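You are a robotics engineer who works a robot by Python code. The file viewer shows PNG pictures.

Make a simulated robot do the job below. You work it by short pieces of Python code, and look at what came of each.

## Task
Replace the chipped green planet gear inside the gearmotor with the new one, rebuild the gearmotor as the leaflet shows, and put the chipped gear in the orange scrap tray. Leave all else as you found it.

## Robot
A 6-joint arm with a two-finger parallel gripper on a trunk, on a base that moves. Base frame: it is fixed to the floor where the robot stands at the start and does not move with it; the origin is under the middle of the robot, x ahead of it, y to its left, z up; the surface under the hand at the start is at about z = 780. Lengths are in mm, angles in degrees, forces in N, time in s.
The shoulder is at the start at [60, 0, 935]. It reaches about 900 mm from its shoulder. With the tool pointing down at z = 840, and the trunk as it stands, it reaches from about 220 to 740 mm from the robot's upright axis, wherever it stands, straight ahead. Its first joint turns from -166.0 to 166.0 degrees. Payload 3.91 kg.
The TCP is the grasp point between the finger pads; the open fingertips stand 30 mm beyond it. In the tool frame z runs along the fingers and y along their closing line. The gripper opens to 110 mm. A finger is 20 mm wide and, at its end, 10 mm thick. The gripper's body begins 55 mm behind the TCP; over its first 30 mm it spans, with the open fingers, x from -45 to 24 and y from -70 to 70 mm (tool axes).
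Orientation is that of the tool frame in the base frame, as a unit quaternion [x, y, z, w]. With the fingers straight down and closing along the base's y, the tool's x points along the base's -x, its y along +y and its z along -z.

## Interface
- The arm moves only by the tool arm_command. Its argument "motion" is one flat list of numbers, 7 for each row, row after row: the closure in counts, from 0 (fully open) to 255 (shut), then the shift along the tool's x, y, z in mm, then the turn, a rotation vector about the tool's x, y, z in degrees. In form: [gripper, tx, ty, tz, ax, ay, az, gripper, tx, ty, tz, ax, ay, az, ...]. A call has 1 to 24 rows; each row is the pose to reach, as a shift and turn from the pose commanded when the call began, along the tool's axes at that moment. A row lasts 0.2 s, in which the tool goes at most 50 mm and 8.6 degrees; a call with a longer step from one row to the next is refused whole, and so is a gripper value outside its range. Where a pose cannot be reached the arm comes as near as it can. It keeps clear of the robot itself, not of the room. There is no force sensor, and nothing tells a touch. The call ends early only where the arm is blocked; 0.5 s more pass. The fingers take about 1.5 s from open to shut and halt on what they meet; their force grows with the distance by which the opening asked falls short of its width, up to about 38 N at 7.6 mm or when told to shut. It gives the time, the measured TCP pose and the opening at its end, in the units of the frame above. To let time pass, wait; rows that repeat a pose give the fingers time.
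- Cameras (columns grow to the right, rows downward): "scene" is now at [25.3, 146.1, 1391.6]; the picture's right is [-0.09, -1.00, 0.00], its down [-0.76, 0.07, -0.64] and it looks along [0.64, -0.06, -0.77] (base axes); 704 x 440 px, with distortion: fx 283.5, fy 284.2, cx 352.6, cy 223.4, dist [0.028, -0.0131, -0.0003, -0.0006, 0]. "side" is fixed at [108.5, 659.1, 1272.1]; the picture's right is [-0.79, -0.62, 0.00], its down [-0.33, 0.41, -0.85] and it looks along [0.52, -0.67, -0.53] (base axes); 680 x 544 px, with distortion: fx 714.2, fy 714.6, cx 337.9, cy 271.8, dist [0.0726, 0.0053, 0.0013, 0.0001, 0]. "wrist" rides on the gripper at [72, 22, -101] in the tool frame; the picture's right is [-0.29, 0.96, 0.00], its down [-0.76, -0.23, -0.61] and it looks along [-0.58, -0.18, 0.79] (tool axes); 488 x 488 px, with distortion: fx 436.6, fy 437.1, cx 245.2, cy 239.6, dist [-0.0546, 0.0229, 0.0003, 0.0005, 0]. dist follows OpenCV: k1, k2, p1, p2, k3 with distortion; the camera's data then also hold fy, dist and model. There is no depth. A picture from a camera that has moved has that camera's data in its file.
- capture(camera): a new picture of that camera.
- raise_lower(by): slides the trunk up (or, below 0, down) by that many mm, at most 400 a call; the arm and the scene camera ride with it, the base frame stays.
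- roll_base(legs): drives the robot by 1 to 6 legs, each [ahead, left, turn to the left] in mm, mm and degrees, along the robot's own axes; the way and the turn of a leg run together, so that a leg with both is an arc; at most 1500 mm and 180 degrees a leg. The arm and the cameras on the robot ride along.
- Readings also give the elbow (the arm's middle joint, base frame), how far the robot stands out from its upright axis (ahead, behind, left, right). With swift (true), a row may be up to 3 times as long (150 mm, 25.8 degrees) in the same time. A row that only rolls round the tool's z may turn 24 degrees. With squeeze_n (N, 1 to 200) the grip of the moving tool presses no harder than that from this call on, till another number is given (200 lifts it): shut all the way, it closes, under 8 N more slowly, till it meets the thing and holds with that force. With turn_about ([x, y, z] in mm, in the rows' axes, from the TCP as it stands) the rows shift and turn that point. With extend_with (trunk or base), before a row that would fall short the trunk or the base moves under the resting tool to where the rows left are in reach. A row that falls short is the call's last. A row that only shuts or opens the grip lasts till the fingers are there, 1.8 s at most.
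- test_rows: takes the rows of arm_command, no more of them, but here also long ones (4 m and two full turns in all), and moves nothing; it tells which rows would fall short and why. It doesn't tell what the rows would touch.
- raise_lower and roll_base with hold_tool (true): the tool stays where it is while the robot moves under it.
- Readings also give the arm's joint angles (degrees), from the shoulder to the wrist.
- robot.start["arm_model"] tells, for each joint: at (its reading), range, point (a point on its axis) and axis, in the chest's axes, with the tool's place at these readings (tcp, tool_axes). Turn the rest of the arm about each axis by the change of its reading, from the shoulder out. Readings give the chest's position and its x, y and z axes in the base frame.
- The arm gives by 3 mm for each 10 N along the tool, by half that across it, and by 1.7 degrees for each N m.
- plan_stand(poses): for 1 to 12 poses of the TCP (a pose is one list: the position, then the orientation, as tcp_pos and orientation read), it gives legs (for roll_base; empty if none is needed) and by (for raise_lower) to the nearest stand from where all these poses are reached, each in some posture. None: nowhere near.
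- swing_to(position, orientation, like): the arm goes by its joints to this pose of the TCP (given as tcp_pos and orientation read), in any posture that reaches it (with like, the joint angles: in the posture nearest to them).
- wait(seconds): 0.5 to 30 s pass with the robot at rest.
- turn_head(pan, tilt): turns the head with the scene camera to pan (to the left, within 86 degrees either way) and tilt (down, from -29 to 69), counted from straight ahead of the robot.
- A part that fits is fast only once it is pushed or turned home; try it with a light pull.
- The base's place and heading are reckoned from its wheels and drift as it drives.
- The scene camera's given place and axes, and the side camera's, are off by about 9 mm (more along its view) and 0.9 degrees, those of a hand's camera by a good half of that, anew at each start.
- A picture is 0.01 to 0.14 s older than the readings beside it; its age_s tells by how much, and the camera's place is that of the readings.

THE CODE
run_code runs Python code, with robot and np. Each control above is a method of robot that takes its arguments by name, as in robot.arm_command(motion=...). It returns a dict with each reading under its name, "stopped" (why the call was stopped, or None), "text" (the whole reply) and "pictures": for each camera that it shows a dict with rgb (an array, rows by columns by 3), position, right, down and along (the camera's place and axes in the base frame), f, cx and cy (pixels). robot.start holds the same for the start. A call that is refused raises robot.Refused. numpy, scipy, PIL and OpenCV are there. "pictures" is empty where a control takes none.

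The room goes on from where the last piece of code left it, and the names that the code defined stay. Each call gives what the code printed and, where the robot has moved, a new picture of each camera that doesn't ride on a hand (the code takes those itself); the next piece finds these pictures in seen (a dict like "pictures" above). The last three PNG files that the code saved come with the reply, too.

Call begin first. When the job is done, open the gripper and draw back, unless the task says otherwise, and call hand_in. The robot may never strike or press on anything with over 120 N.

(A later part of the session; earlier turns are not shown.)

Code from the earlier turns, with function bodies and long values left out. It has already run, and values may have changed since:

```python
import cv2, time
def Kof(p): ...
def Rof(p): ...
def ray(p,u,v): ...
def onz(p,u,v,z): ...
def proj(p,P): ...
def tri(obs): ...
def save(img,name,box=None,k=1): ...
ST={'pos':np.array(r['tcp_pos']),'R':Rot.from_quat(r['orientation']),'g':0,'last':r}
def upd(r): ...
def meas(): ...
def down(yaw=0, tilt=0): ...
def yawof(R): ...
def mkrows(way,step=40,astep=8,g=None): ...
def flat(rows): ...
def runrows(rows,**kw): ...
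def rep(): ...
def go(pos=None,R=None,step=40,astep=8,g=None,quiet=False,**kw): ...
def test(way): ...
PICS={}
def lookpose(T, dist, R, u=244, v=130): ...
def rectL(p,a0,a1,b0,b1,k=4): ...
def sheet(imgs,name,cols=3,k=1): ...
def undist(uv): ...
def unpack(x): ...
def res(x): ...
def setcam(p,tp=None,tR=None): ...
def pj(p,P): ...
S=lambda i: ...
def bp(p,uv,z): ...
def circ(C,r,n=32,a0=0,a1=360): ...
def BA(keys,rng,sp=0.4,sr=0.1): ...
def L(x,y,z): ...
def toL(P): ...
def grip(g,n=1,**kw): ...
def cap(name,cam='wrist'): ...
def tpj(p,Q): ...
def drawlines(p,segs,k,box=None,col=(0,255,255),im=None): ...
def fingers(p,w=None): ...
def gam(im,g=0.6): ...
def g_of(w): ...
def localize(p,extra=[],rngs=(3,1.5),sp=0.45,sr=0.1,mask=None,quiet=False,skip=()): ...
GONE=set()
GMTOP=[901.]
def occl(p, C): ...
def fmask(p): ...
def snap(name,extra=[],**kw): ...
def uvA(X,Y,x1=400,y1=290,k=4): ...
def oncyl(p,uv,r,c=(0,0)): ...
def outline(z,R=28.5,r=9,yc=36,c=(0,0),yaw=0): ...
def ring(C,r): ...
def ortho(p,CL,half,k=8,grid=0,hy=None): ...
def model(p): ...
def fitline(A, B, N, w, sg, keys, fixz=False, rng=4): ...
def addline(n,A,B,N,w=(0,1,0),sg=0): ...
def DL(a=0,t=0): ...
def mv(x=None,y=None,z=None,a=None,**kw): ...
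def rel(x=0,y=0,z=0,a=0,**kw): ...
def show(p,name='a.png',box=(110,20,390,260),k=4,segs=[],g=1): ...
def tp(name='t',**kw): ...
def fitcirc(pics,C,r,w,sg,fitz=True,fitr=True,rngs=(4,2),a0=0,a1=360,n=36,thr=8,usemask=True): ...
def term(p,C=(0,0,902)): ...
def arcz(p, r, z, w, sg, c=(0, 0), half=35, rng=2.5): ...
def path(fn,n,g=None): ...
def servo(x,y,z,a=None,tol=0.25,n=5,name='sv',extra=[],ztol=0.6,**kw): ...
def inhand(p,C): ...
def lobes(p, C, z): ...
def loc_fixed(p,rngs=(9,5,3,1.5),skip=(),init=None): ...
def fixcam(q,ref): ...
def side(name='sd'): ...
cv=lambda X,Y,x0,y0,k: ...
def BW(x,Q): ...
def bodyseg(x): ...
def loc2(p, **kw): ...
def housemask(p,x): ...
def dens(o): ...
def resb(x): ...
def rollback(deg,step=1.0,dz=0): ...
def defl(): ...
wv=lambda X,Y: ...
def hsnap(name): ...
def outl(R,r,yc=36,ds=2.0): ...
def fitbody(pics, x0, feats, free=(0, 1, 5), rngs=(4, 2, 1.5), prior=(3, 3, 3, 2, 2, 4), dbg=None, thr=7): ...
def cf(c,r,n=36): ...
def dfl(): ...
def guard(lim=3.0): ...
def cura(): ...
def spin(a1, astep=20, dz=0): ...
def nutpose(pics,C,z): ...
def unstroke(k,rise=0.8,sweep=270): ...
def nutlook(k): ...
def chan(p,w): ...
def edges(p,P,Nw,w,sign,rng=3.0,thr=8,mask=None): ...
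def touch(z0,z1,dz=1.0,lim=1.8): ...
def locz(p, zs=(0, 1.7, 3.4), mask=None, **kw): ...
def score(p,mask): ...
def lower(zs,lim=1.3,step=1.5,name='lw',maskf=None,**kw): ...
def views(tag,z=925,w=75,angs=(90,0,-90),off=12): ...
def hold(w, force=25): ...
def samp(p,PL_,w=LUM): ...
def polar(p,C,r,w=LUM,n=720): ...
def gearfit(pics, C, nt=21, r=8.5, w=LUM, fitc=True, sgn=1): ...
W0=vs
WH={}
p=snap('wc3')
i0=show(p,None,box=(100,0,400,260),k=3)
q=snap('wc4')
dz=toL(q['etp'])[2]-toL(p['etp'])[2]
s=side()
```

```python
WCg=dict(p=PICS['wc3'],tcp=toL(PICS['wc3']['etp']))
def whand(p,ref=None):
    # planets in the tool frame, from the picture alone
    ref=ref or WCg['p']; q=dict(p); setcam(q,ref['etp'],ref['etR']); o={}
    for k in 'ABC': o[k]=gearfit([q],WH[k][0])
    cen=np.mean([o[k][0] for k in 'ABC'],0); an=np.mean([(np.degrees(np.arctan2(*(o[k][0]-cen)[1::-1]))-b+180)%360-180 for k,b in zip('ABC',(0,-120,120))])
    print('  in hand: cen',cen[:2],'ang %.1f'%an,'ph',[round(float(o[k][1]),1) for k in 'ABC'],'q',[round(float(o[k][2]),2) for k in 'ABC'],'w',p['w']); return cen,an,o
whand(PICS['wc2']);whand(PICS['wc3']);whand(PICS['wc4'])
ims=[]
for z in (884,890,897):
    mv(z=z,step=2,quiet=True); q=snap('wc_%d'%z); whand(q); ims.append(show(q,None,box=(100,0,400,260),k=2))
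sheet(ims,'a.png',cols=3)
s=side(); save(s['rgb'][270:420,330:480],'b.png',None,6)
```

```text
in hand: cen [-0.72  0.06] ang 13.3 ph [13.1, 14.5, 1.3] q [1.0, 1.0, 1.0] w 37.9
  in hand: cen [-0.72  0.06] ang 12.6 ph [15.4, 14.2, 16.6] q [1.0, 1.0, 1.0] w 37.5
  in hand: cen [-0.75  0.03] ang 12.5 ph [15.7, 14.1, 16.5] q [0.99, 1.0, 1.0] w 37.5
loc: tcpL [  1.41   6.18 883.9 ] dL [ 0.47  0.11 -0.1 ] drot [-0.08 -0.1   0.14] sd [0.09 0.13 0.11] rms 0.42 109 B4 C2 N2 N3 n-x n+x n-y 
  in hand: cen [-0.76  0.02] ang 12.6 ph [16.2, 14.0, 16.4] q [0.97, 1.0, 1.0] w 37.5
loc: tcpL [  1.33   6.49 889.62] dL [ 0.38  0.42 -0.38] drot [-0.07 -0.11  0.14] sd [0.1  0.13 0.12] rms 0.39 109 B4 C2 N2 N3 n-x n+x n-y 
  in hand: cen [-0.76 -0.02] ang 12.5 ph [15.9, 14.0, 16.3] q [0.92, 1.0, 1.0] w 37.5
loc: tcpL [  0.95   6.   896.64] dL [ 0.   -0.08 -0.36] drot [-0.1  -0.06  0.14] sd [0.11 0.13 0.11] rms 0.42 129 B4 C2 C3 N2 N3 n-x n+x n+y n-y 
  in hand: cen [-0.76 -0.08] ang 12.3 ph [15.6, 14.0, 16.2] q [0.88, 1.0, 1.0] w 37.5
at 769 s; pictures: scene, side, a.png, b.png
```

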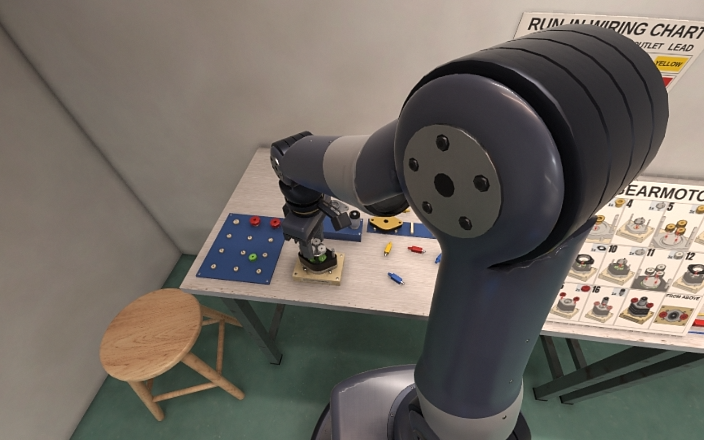

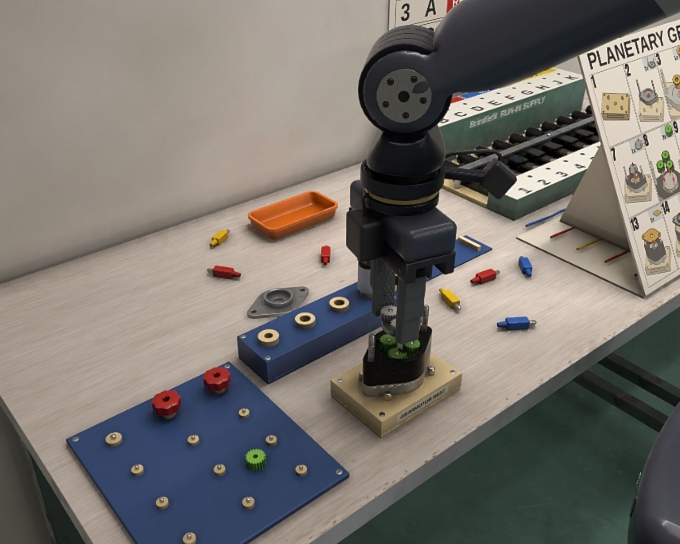

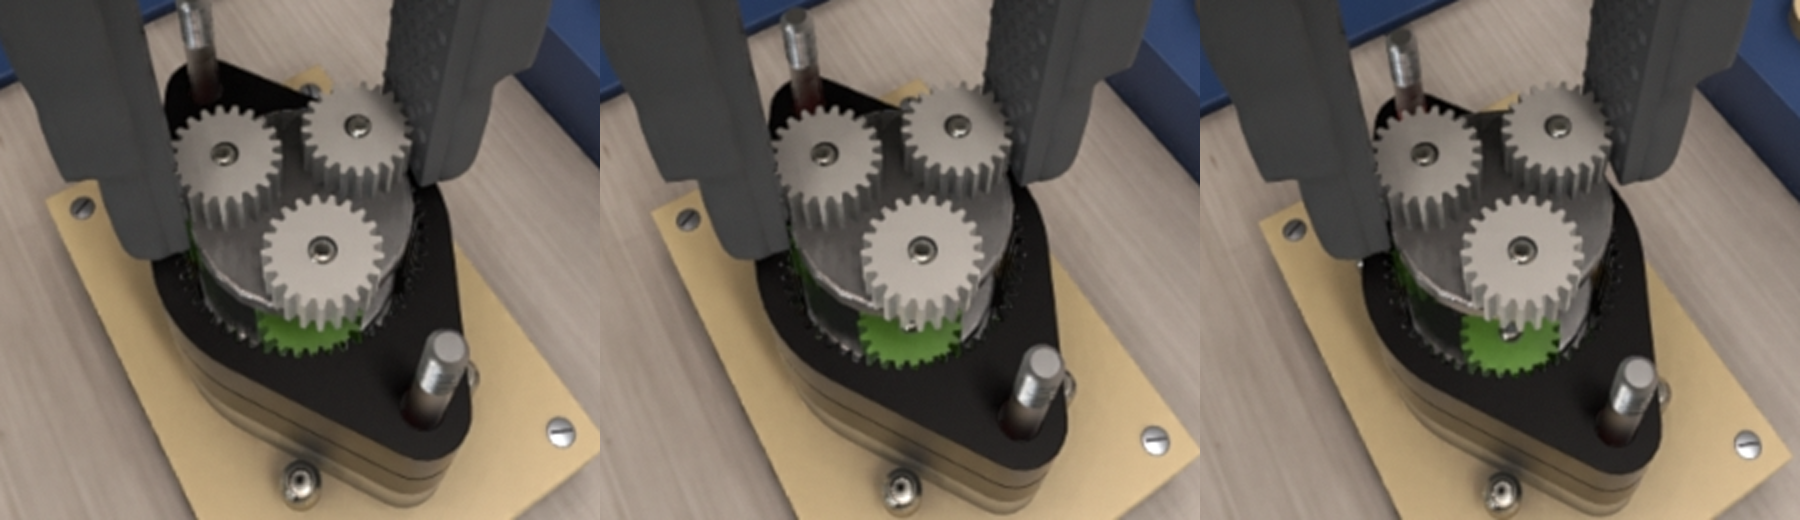

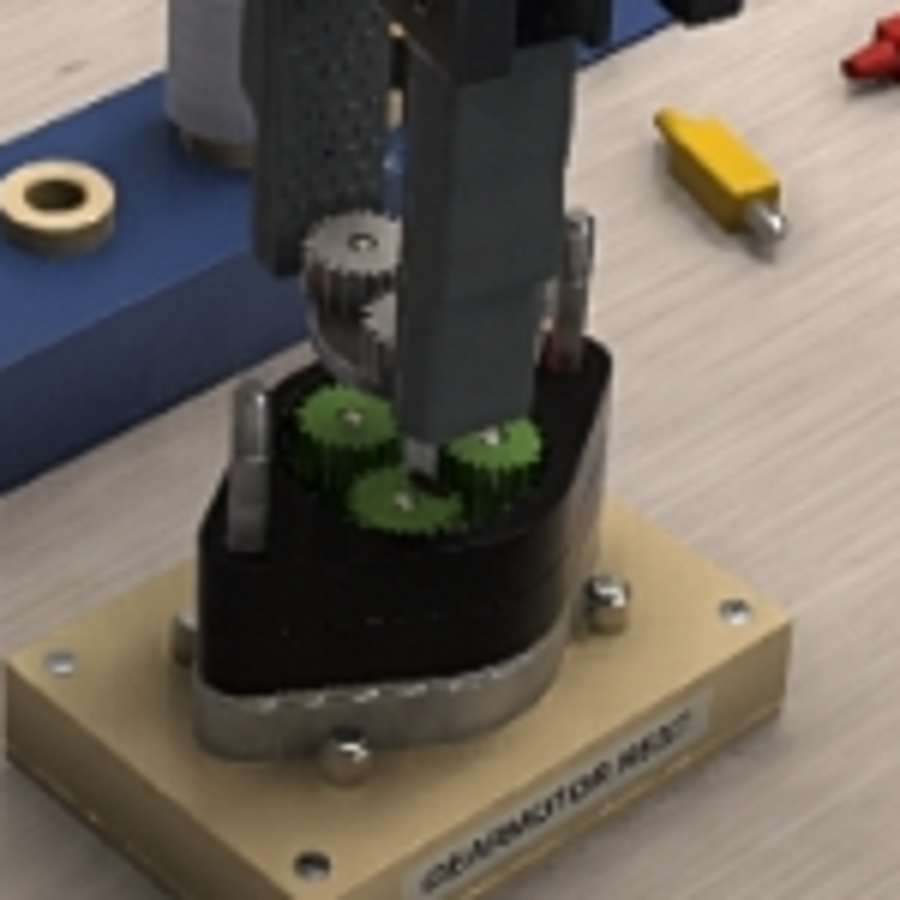

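```python
mv(z=922,step=5,quiet=True); s=side(); i0=s['rgb'][250:400,330:480].copy()
GMTOP[0]=841
WOFF=np.array([-2.05,-6.5])
mv(119.8-WOFF[0],23.92-WOFF[1],922,step=15,quiet=True); mv(z=880,step=8,quiet=True)
q=snap('wc_c2'); whand(q)
s=side(); sheet([i0,s['rgb'][220:370,230:380]],'b.png',cols=2,k=6)
show(q,'a.png',box=(0,0,488,300),k=3)
```

```text
loc: tcpL [121.17  30.57 879.48] dL [-0.68  0.15 -0.52] drot [-0.06  0.08  0.14] sd [0.14 0.12 0.17] rms 0.58 83 B3 C1 K1 N1 P12 n+x 
  in hand: cen [-0.81 -0.06] ang 12.3 ph [16.4, 13.9, 16.2] q [1.0, 1.0, 0.99] w 37.5
at 775 s; pictures: scene, side, b.png, a.png
```

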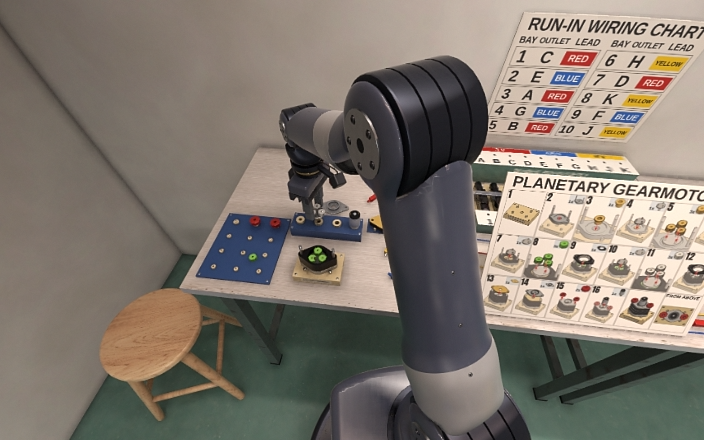

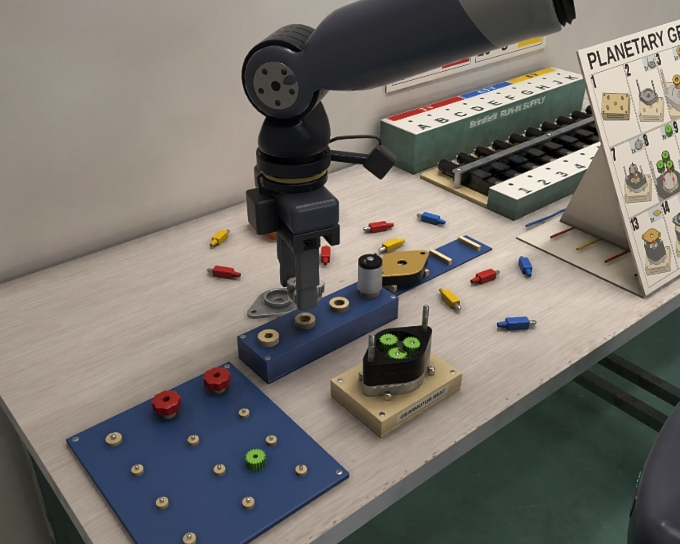

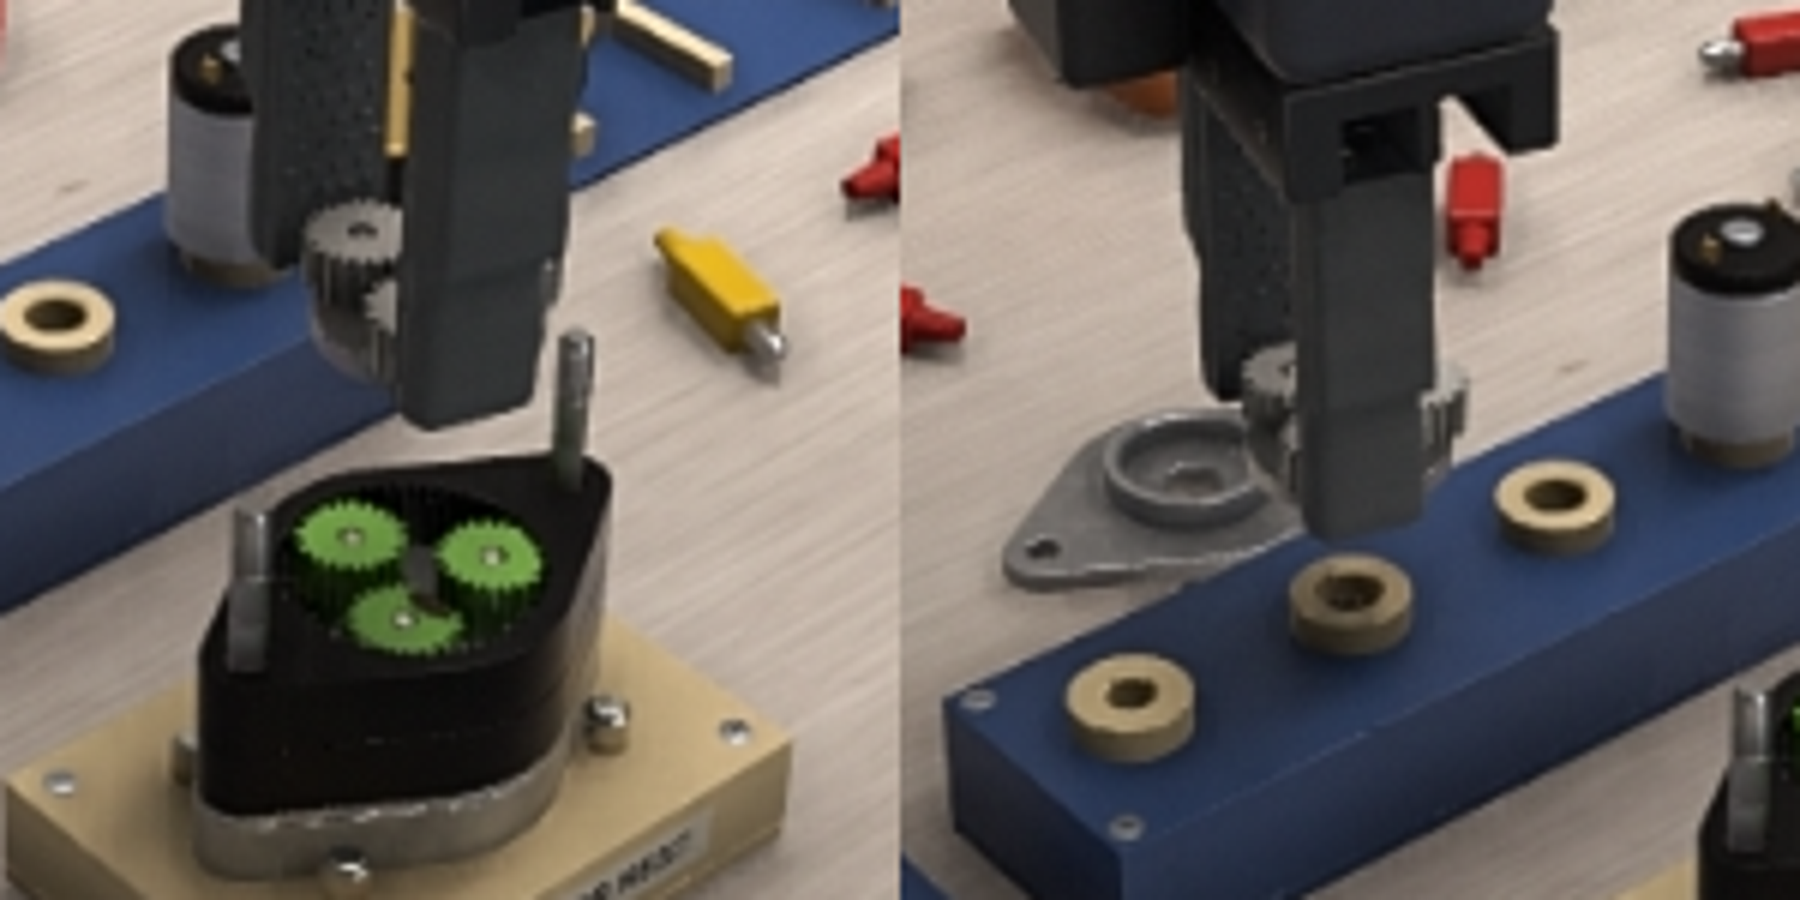

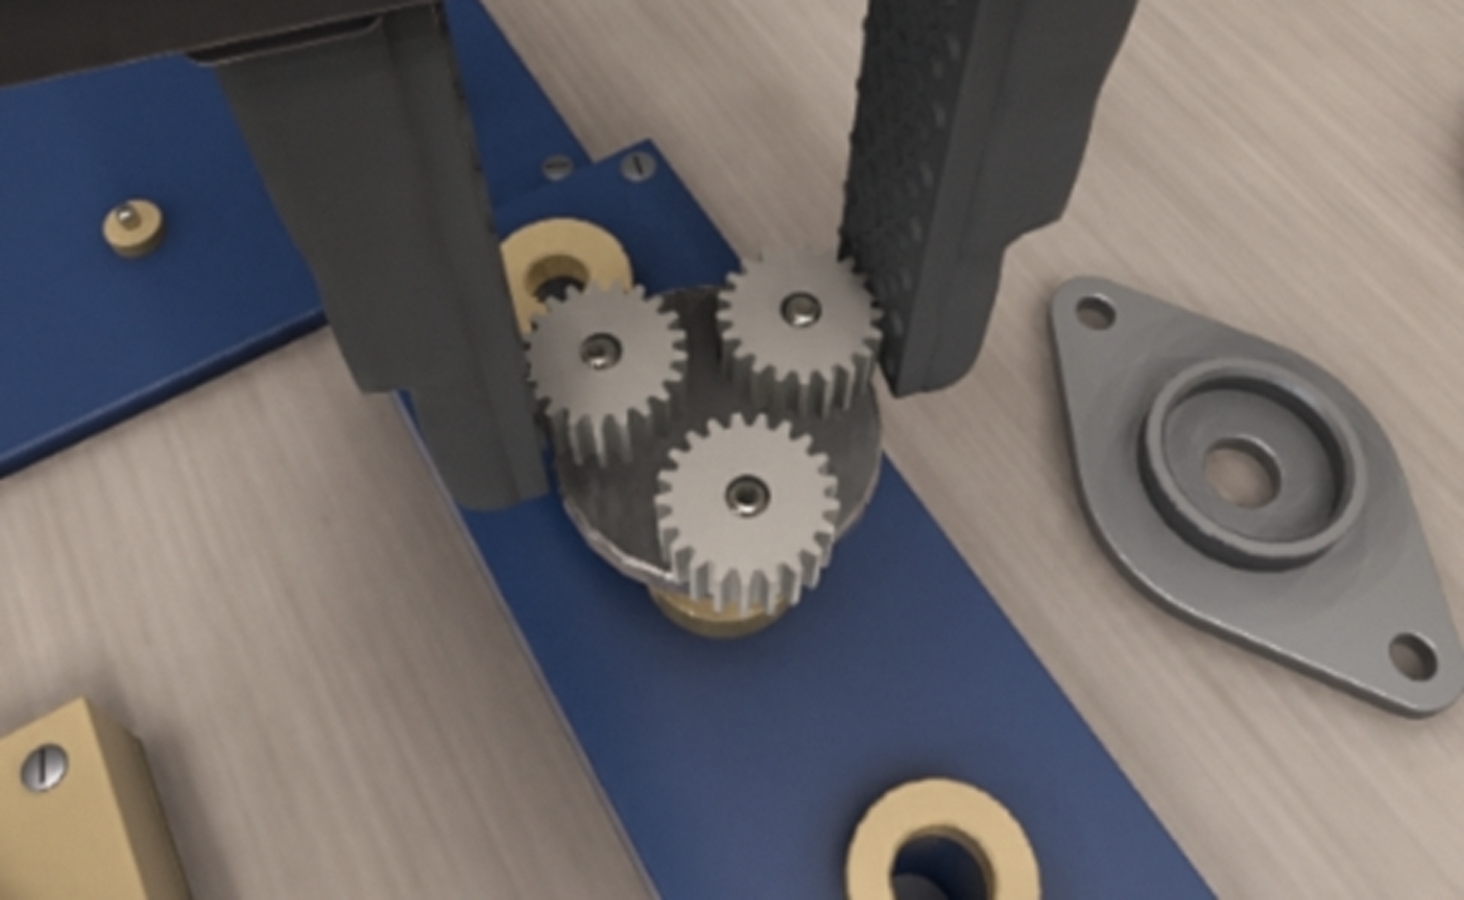

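```python
def cylmask(p,cyls,m=None):
    # cyls: (offset in L from the commanded TCP (x,y), r, z0, z1 relative to the TCP)
    m=(fmask(p) if m is None else m).astype(np.uint8); q=dict(p); setcam(q,p['cpos'],p['cR']); c=toL(p['cpos'])
    for o,r,z0,z1 in cyls:
        P=np.array([L(c[0]+o[0]+r*np.cos(t),c[1]+o[1]+r*np.sin(t),c[2]+z) for t in np.linspace(0,6.28,24) for z in (z0,z1)])
        cv2.fillConvexPoly(m,cv2.convexHull(pj(q,P).round().astype(np.int32)),0)
    return m.astype(bool)
wmask=lambda p: cylmask(p,[(WOFF,23.5,-35,-20)])
def servo2(x,y,z,a=None,maskf=None,tol=0.25,n=5,name='sv',ztol=0.7,**kw):
    T=np.array([x,y,z],float); mv(x,y,z,a,quiet=True,**kw)
    for i in range(n):
        upd(robot.wait(seconds=0.5)); p=cap(name); localize(p,quiet=True,mask=maskf(p) if maskf else None); e=T-toL(p['etp'])
        if np.hypot(e[0],e[1])<tol and abs(e[2])<ztol: break
        if i<n-1:
            c=toL(ST['pos'])+e*0.7; c=T+np.clip(c-T,-1,1); go(L(*c),quiet=True)
    print('servo',i,'tcpL',toL(p['etp']),'cmd',toL(ST['pos']),'drot',p.get('dx',np.zeros(6))[3:]); return p
GONE.add('C2')
p=servo2(119.8-WOFF[0],23.92-WOFF[1],862,maskf=wmask,step=5); whand(p)
p=lower([859,857.5,856,854],maskf=wmask); whand(p)
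show(p,'a.png',box=(0,0,488,300),k=3)
s=side(); save(s['rgb'][240:360,250:370],'b.png',None,7)
```

```text
servo 2 tcpL [121.71  30.6  862.03] cmd [121.87  30.37 862.31] drot [-0.08 -0.03  0.13]
  in hand: cen [-0.81 -0.06] ang 12.3 ph [16.4, 13.8, 16.1] q [1.0, 1.0, 1.0] w 37.5
 z 859.0 tcpL [121.97  30.22 858.56] dz -0.44 (meas -0.9) w 37.5 sc 72 drot [-0.08 -0.04  0.12]
 z 857.5 tcpL [121.47  29.9  857.11] dz -0.39 (meas -0.8) w 37.5 sc 74 drot [-0.09 -0.02  0.13]
 z 856.0 tcpL [121.27  30.61 855.65] dz -0.35 (meas -1.4) w 37.5 sc 72 drot [-0.08 -0.02  0.13]
 z 854.0 tcpL [121.61  30.29 853.69] dz -0.31 (meas -0.8) w 37.5 sc 75 drot [-0.05 -0.01  0.14]
  in hand: cen [-0.82 -0.08] ang 12.1 ph [16.2, 13.8, 16.2] q [1.0, 1.0, 1.0] w 37.5
at 784 s; pictures: scene, side, a.png, b.png
```

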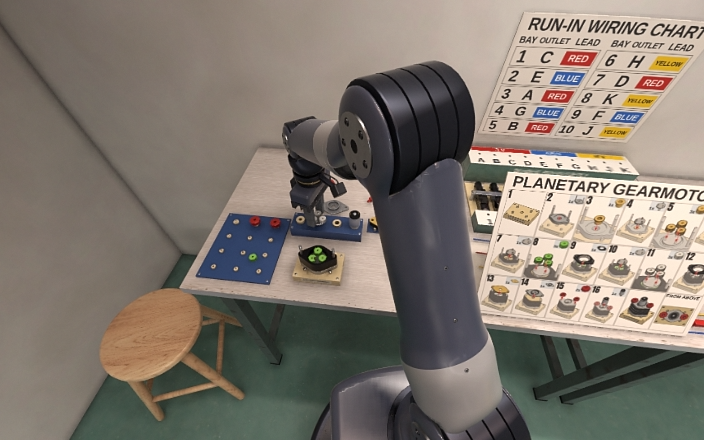

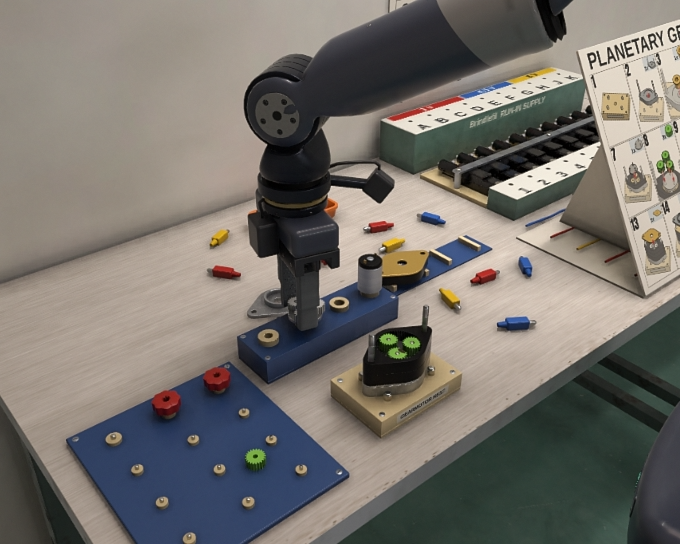

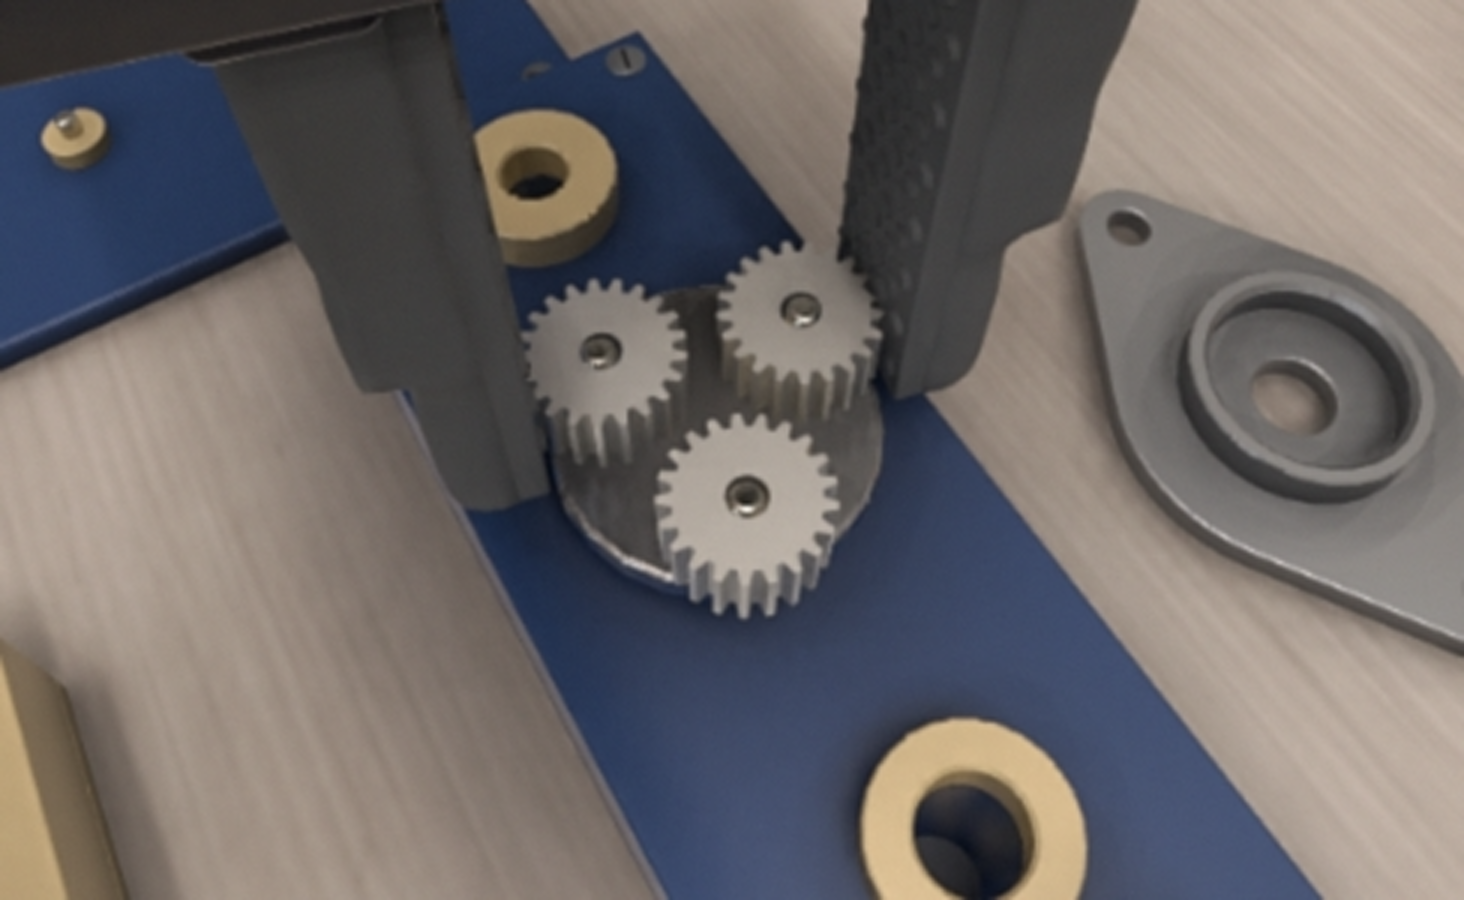

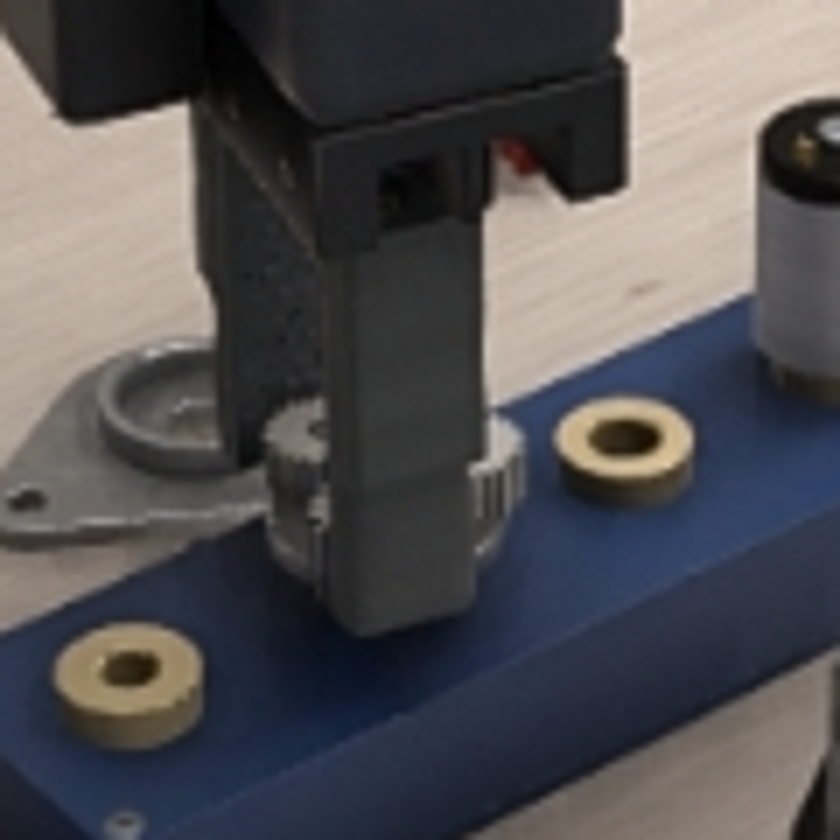

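```python
for z in (851.5,850.2,849.2):
    p=lower([z],maskf=wmask,lim=0.8); c,an,o=whand(p)
    if abs(c[1]+0.08)>0.4: break
show(p,'a.png',box=(100,0,400,260),k=3)
```

```text
z 851.5 tcpL [121.51  30.03 851.3 ] dz -0.20 (meas -0.6) w 37.5 sc 73 drot [-0.06 -0.01  0.15]
  in hand: cen [-0.82 -0.08] ang 12.1 ph [16.2, 13.8, 16.2] q [1.0, 1.0, 1.0] w 37.5
localize: no features
 z 850.2 tcpL [120.95  30.26 850.1 ] dz -0.10 (meas 0.3) w 37.5 sc 77 drot [-0.13  0.01  0.13]
  in hand: cen [-0.82 -0.05] ang 12.1 ph [16.1, 13.8, 16.3] q [1.0, 1.0, 1.0] w 37.5
 z 849.2 tcpL [121.41  30.15 849.93] dz 0.73 (meas 1.3) w 37.5 sc 75 drot [-0.05 -0.01  0.13]
  in hand: cen [-0.81 -0.02] ang 12.1 ph [16.1, 13.8, 16.5] q [1.0, 1.0, 1.0] w 37.5
at 787 s; pictures: scene, side, a.png
```

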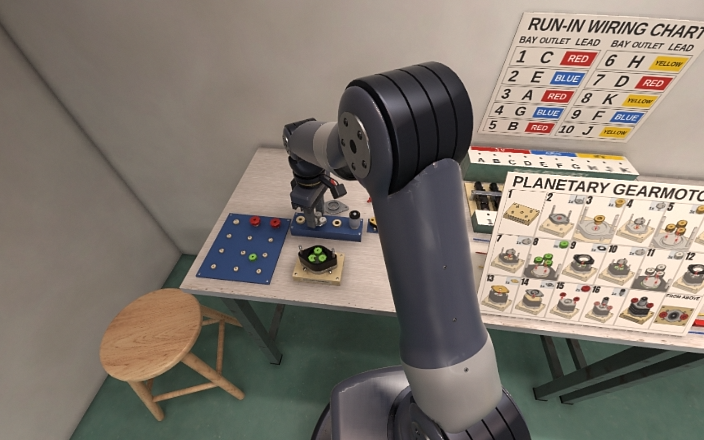

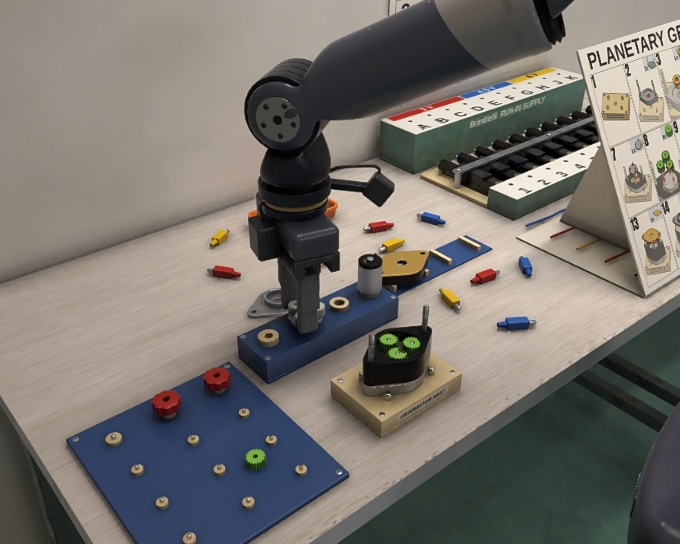

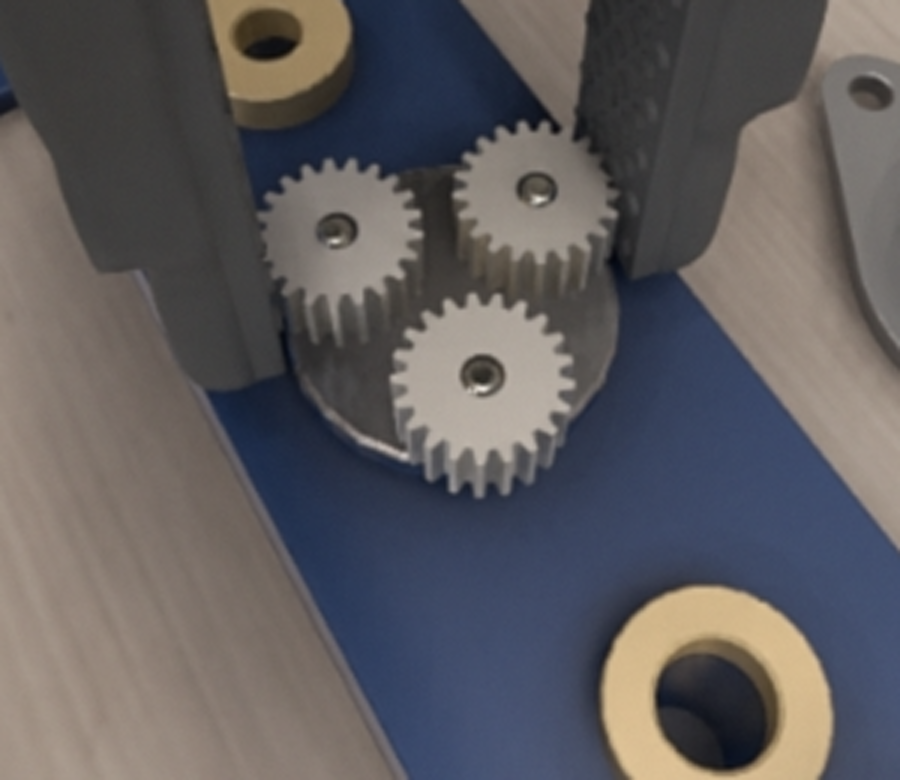

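```python
mv(z=850.1,step=1.5,quiet=True); print(grip(g_of(50),n=2)); p=snap('wc_rel',mask=wmask(cap('t'))); whand(p)
WCpark=dict(tcp=(121.5,30.2,850.0),a=74.9)
mv(z=875,step=6,quiet=True); p=snap('wc_up')
dz=850.0-874.82
for k in 'ABC': print(k,gearfit([p],WH[k][0]+[120.1,23.8,dz]))
mv(z=912,step=15,quiet=True); mv(0,-12,912,a=90,quiet=True)
G0v=views('g0',z=908,w=80,angs=(180,90,0,-90),off=14)
sheet([gam(ortho(q,(0,0,840.5),30,12),1.3) for q in G0v],'a.png',cols=2)
```

```text
49.6
loc: tcpL [122.07  29.99 850.06] dL [ 0.2  -0.38 -0.04] drot [-0.01  0.03  0.17] sd [0.07 0.05 0.09] rms 0.58 83 C1 C3 K1 n+x 
  in hand: cen [-0.66  0.07] ang 14.2 ph [7.4, 5.1, 16.8] q [0.92, 0.94, 1.0] w 49.6
loc: tcpL [121.21  30.   874.32] dL [-0.66 -0.36 -0.68] drot [-0.1   0.09  0.07] sd [0.12 0.12 0.15] rms 0.55 85 B3 C1 K1 N1 n+x 
A (array([132.66,  26.87, 829.22]), np.float64(7.0072966121058595), np.float64(0.8743148815103836))
B (array([116.36,  11.44, 829.29]), np.float64(5.1841366044542685), np.float64(0.933011920723022))
C (array([110.45,  33.01, 829.24]), np.float64(16.7174819358765), np.float64(0.9956161633287129))
at 804 s; pictures: scene, side, a.png
```

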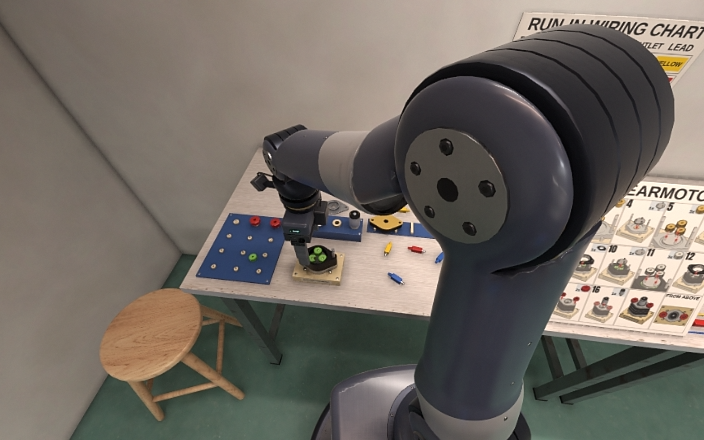

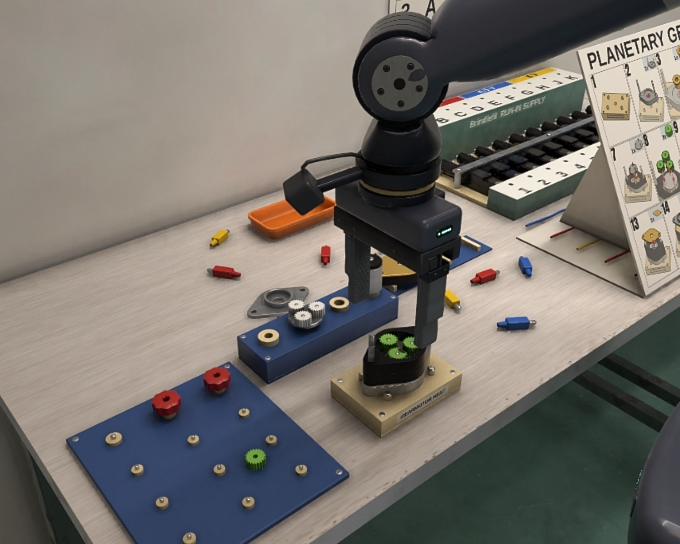

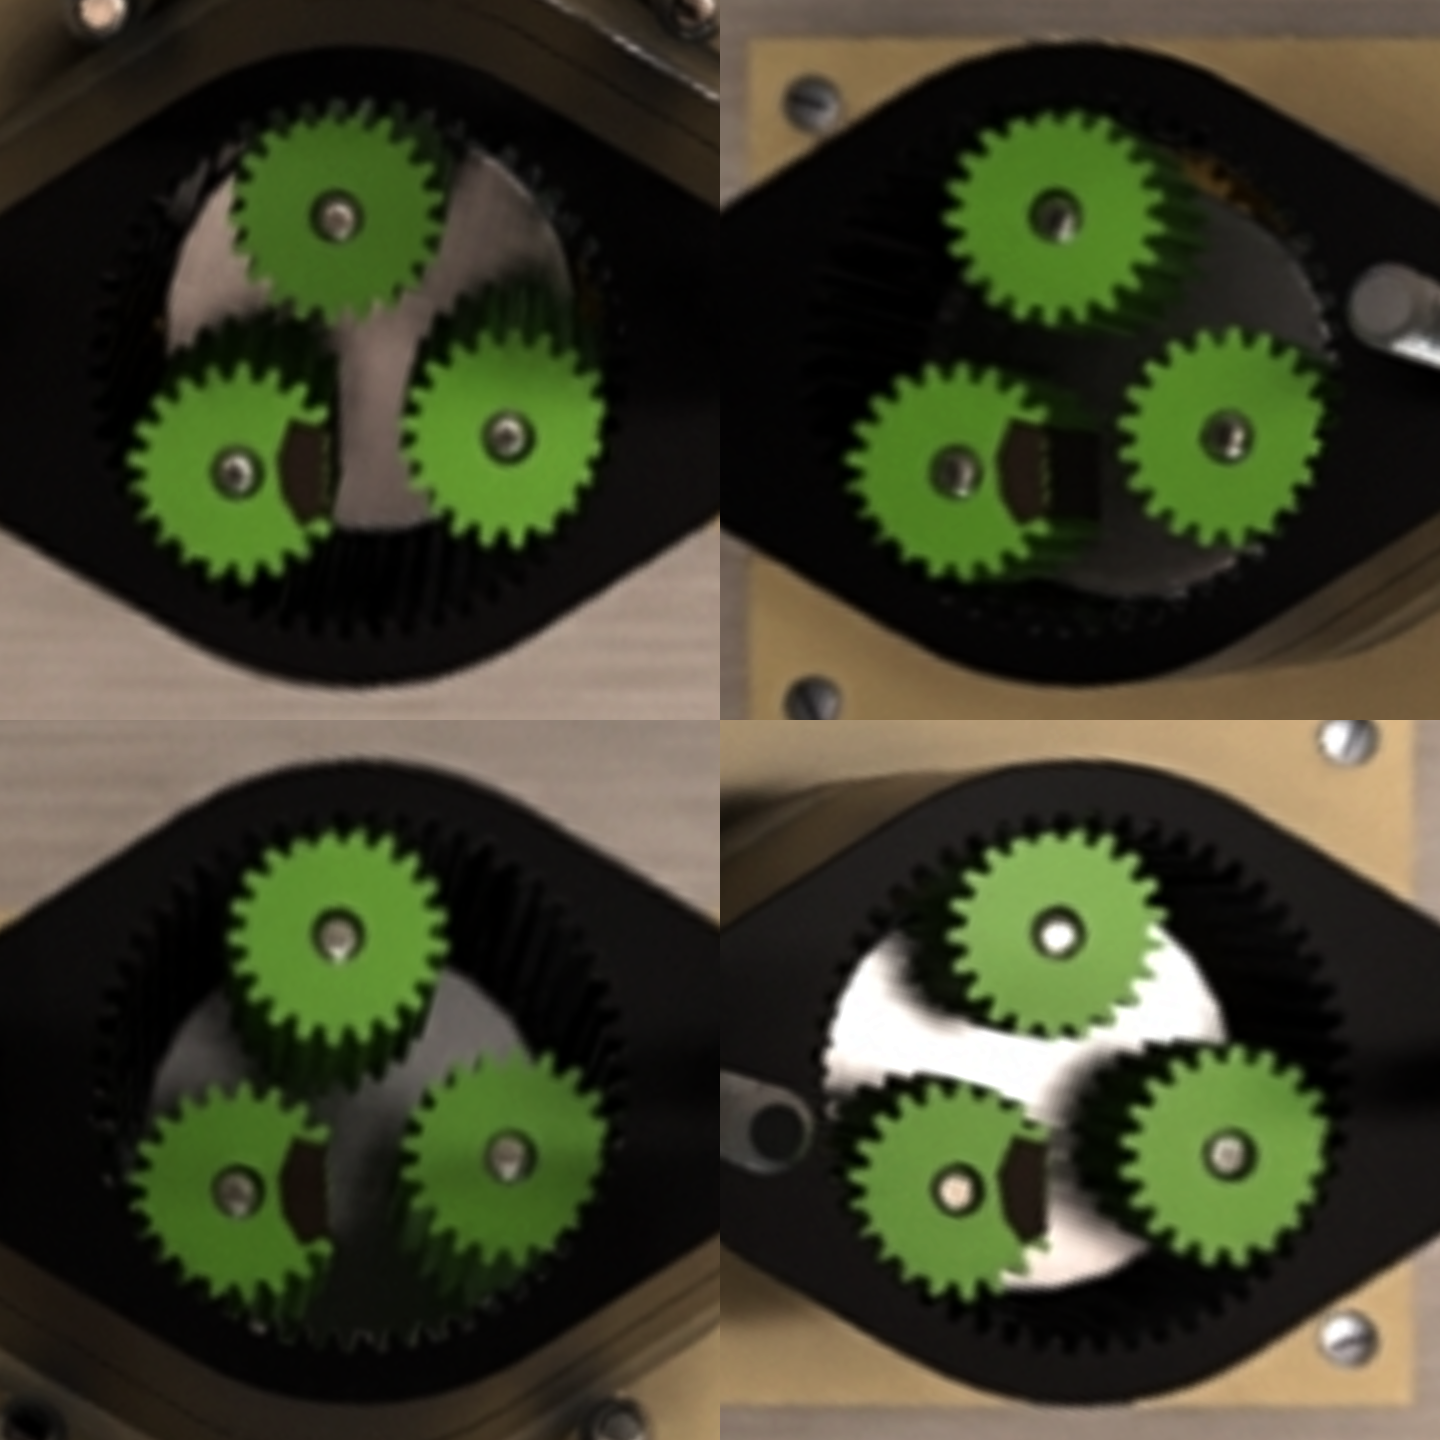

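```python
GW=np.array([-0.5,1,-0.5])
GR={}
for k,c in dict(A=(11.8,1.9),B=(-6.4,-12.3),C=(-9.3,10.2)).items():
    x,n,sd=fitcirc(G0v,np.r_[c,840.5],2.2,GW,-1,rngs=(3,1.5),n=24); x2,n2,sd2=fitcirc(G0v,np.r_[c,840.5],2.2,GW,1,rngs=(3,1.5),n=24)
    print(k,x,n,sd,'|',x2,n2,sd2)
    GR[k]=gearfit(G0v,np.r_[c,840.5],w=GW); print('   ',GR[k],[round(float(gearfit([q],GR[k][0],w=GW,fitc=False)[1]),1) for q in G0v])
q=G0v[3]
for r in (21.2,21.6,22.0):
    a,v,m=polar(q,(-0.3,0.3,841.06),r,n=1440); ok=(np.abs((np.degrees(a)+180)%360-180)>0)
    v=np.minimum(v,np.percentile(v,70)); F=np.fft.rfft(v-v.mean()); k=40+np.argmax(abs(F[40:70])); print(r,k,np.degrees(-np.angle(F[k]))/k%(360/k))
sheet([show(PICS[n],None,box=(100,0,400,260),k=3) for n in ('wc_rel','wc_up')],'a.png',cols=2)
save(gam(ortho(G0v[3],(0,0,841),26,24),0.55),'b.png')
```

```text
Traceback (most recent call last):
  File "code97", line 4, in <module>
    x,n,sd=fitcirc(G0v,np.r_[c,840.5],2.2,GW,-1,rngs=(3,1.5),n=24); x2,n2,sd2=fitcirc(G0v,np.r_[c,840.5],2.2,GW,1,rngs=(3,1.5),n=24)
                                                                              ~~~~~~~^^^^^^^^^^^^^^^^^^^^^^^^^^^^^^^^^^^^^^^^^^^^^^^
  File "code29", line 14, in fitcirc
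    so=least_squares(res,x); x=so.x
  File "code29", line 12, in res
    o=[(np.linalg.norm(bp(p,e,x[2])-L(*x[:3]),axis=1)-x[3])*sc/0.3 for p,e,sc in E]; o=np.concatenate(o)
                                                                                       ~~~~~~~~~~~~~~^^^
ValueError: need at least one array to concatenate
at 804 s; pictures: none, as the robot has not moved
```

```python
GR={}
for k,c in dict(A=(11.8,1.9),B=(-6.4,-12.3),C=(-9.3,10.2)).items():
    x,n,sd=fitcirc(G0v,np.r_[c,840.5],2.2,GW,-1,rngs=(3,1.5),n=24)
    print(k,x,n,sd)
    GR[k]=gearfit(G0v,np.r_[c,840.5],w=GW); print('   ',GR[k],[round(float(gearfit([q],GR[k][0],w=GW,fitc=False)[1]),1) for q in G0v])
q=G0v[3]
for r in (21.2,21.6,22.0):
    a,v,m=polar(q,(-0.3,0.3,841.06),r,n=1440)
    v=np.minimum(v,np.percentile(v,70)); F=np.fft.rfft(v-v.mean()); k=40+np.argmax(abs(F[40:70])); print(r,k,np.degrees(-np.angle(F[k]))/k%(360/k))
sheet([show(PICS[n],None,box=(100,0,400,260),k=3) for n in ('wc_rel','wc_up')],'a.png',cols=2)
save(gam(ortho(G0v[3],(0,0,841),26,24),2.0),'b.png')
```

```text
A [ 12.01   1.89 840.64   2.04] 96 0.62
    (array([ 12.08,   1.91, 840.5 ]), np.float64(5.898372781505413), np.float64(0.9707499692089135)) [5.9, 6.0, 5.9, 5.8]
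B [ -6.45 -12.43 840.5    2.02] 96 0.64
    (array([ -6.38, -12.46, 840.5 ]), np.float64(13.692406082289551), np.float64(0.8669269430723807)) [13.7, 14.0, 13.7, 13.3]
C [ -9.33  10.21 840.55   2.03] 96 0.64
    (array([ -9.21,  10.26, 840.5 ]), np.float64(13.49392057608771), np.float64(0.931965143950487)) [13.6, 13.6, 13.3, 13.3]
21.2 54 0.6897648022588052
21.6 54 0.769984794145945
22.0 54 0.8296333036579676
at 804 s; pictures: a.png, b.png
```

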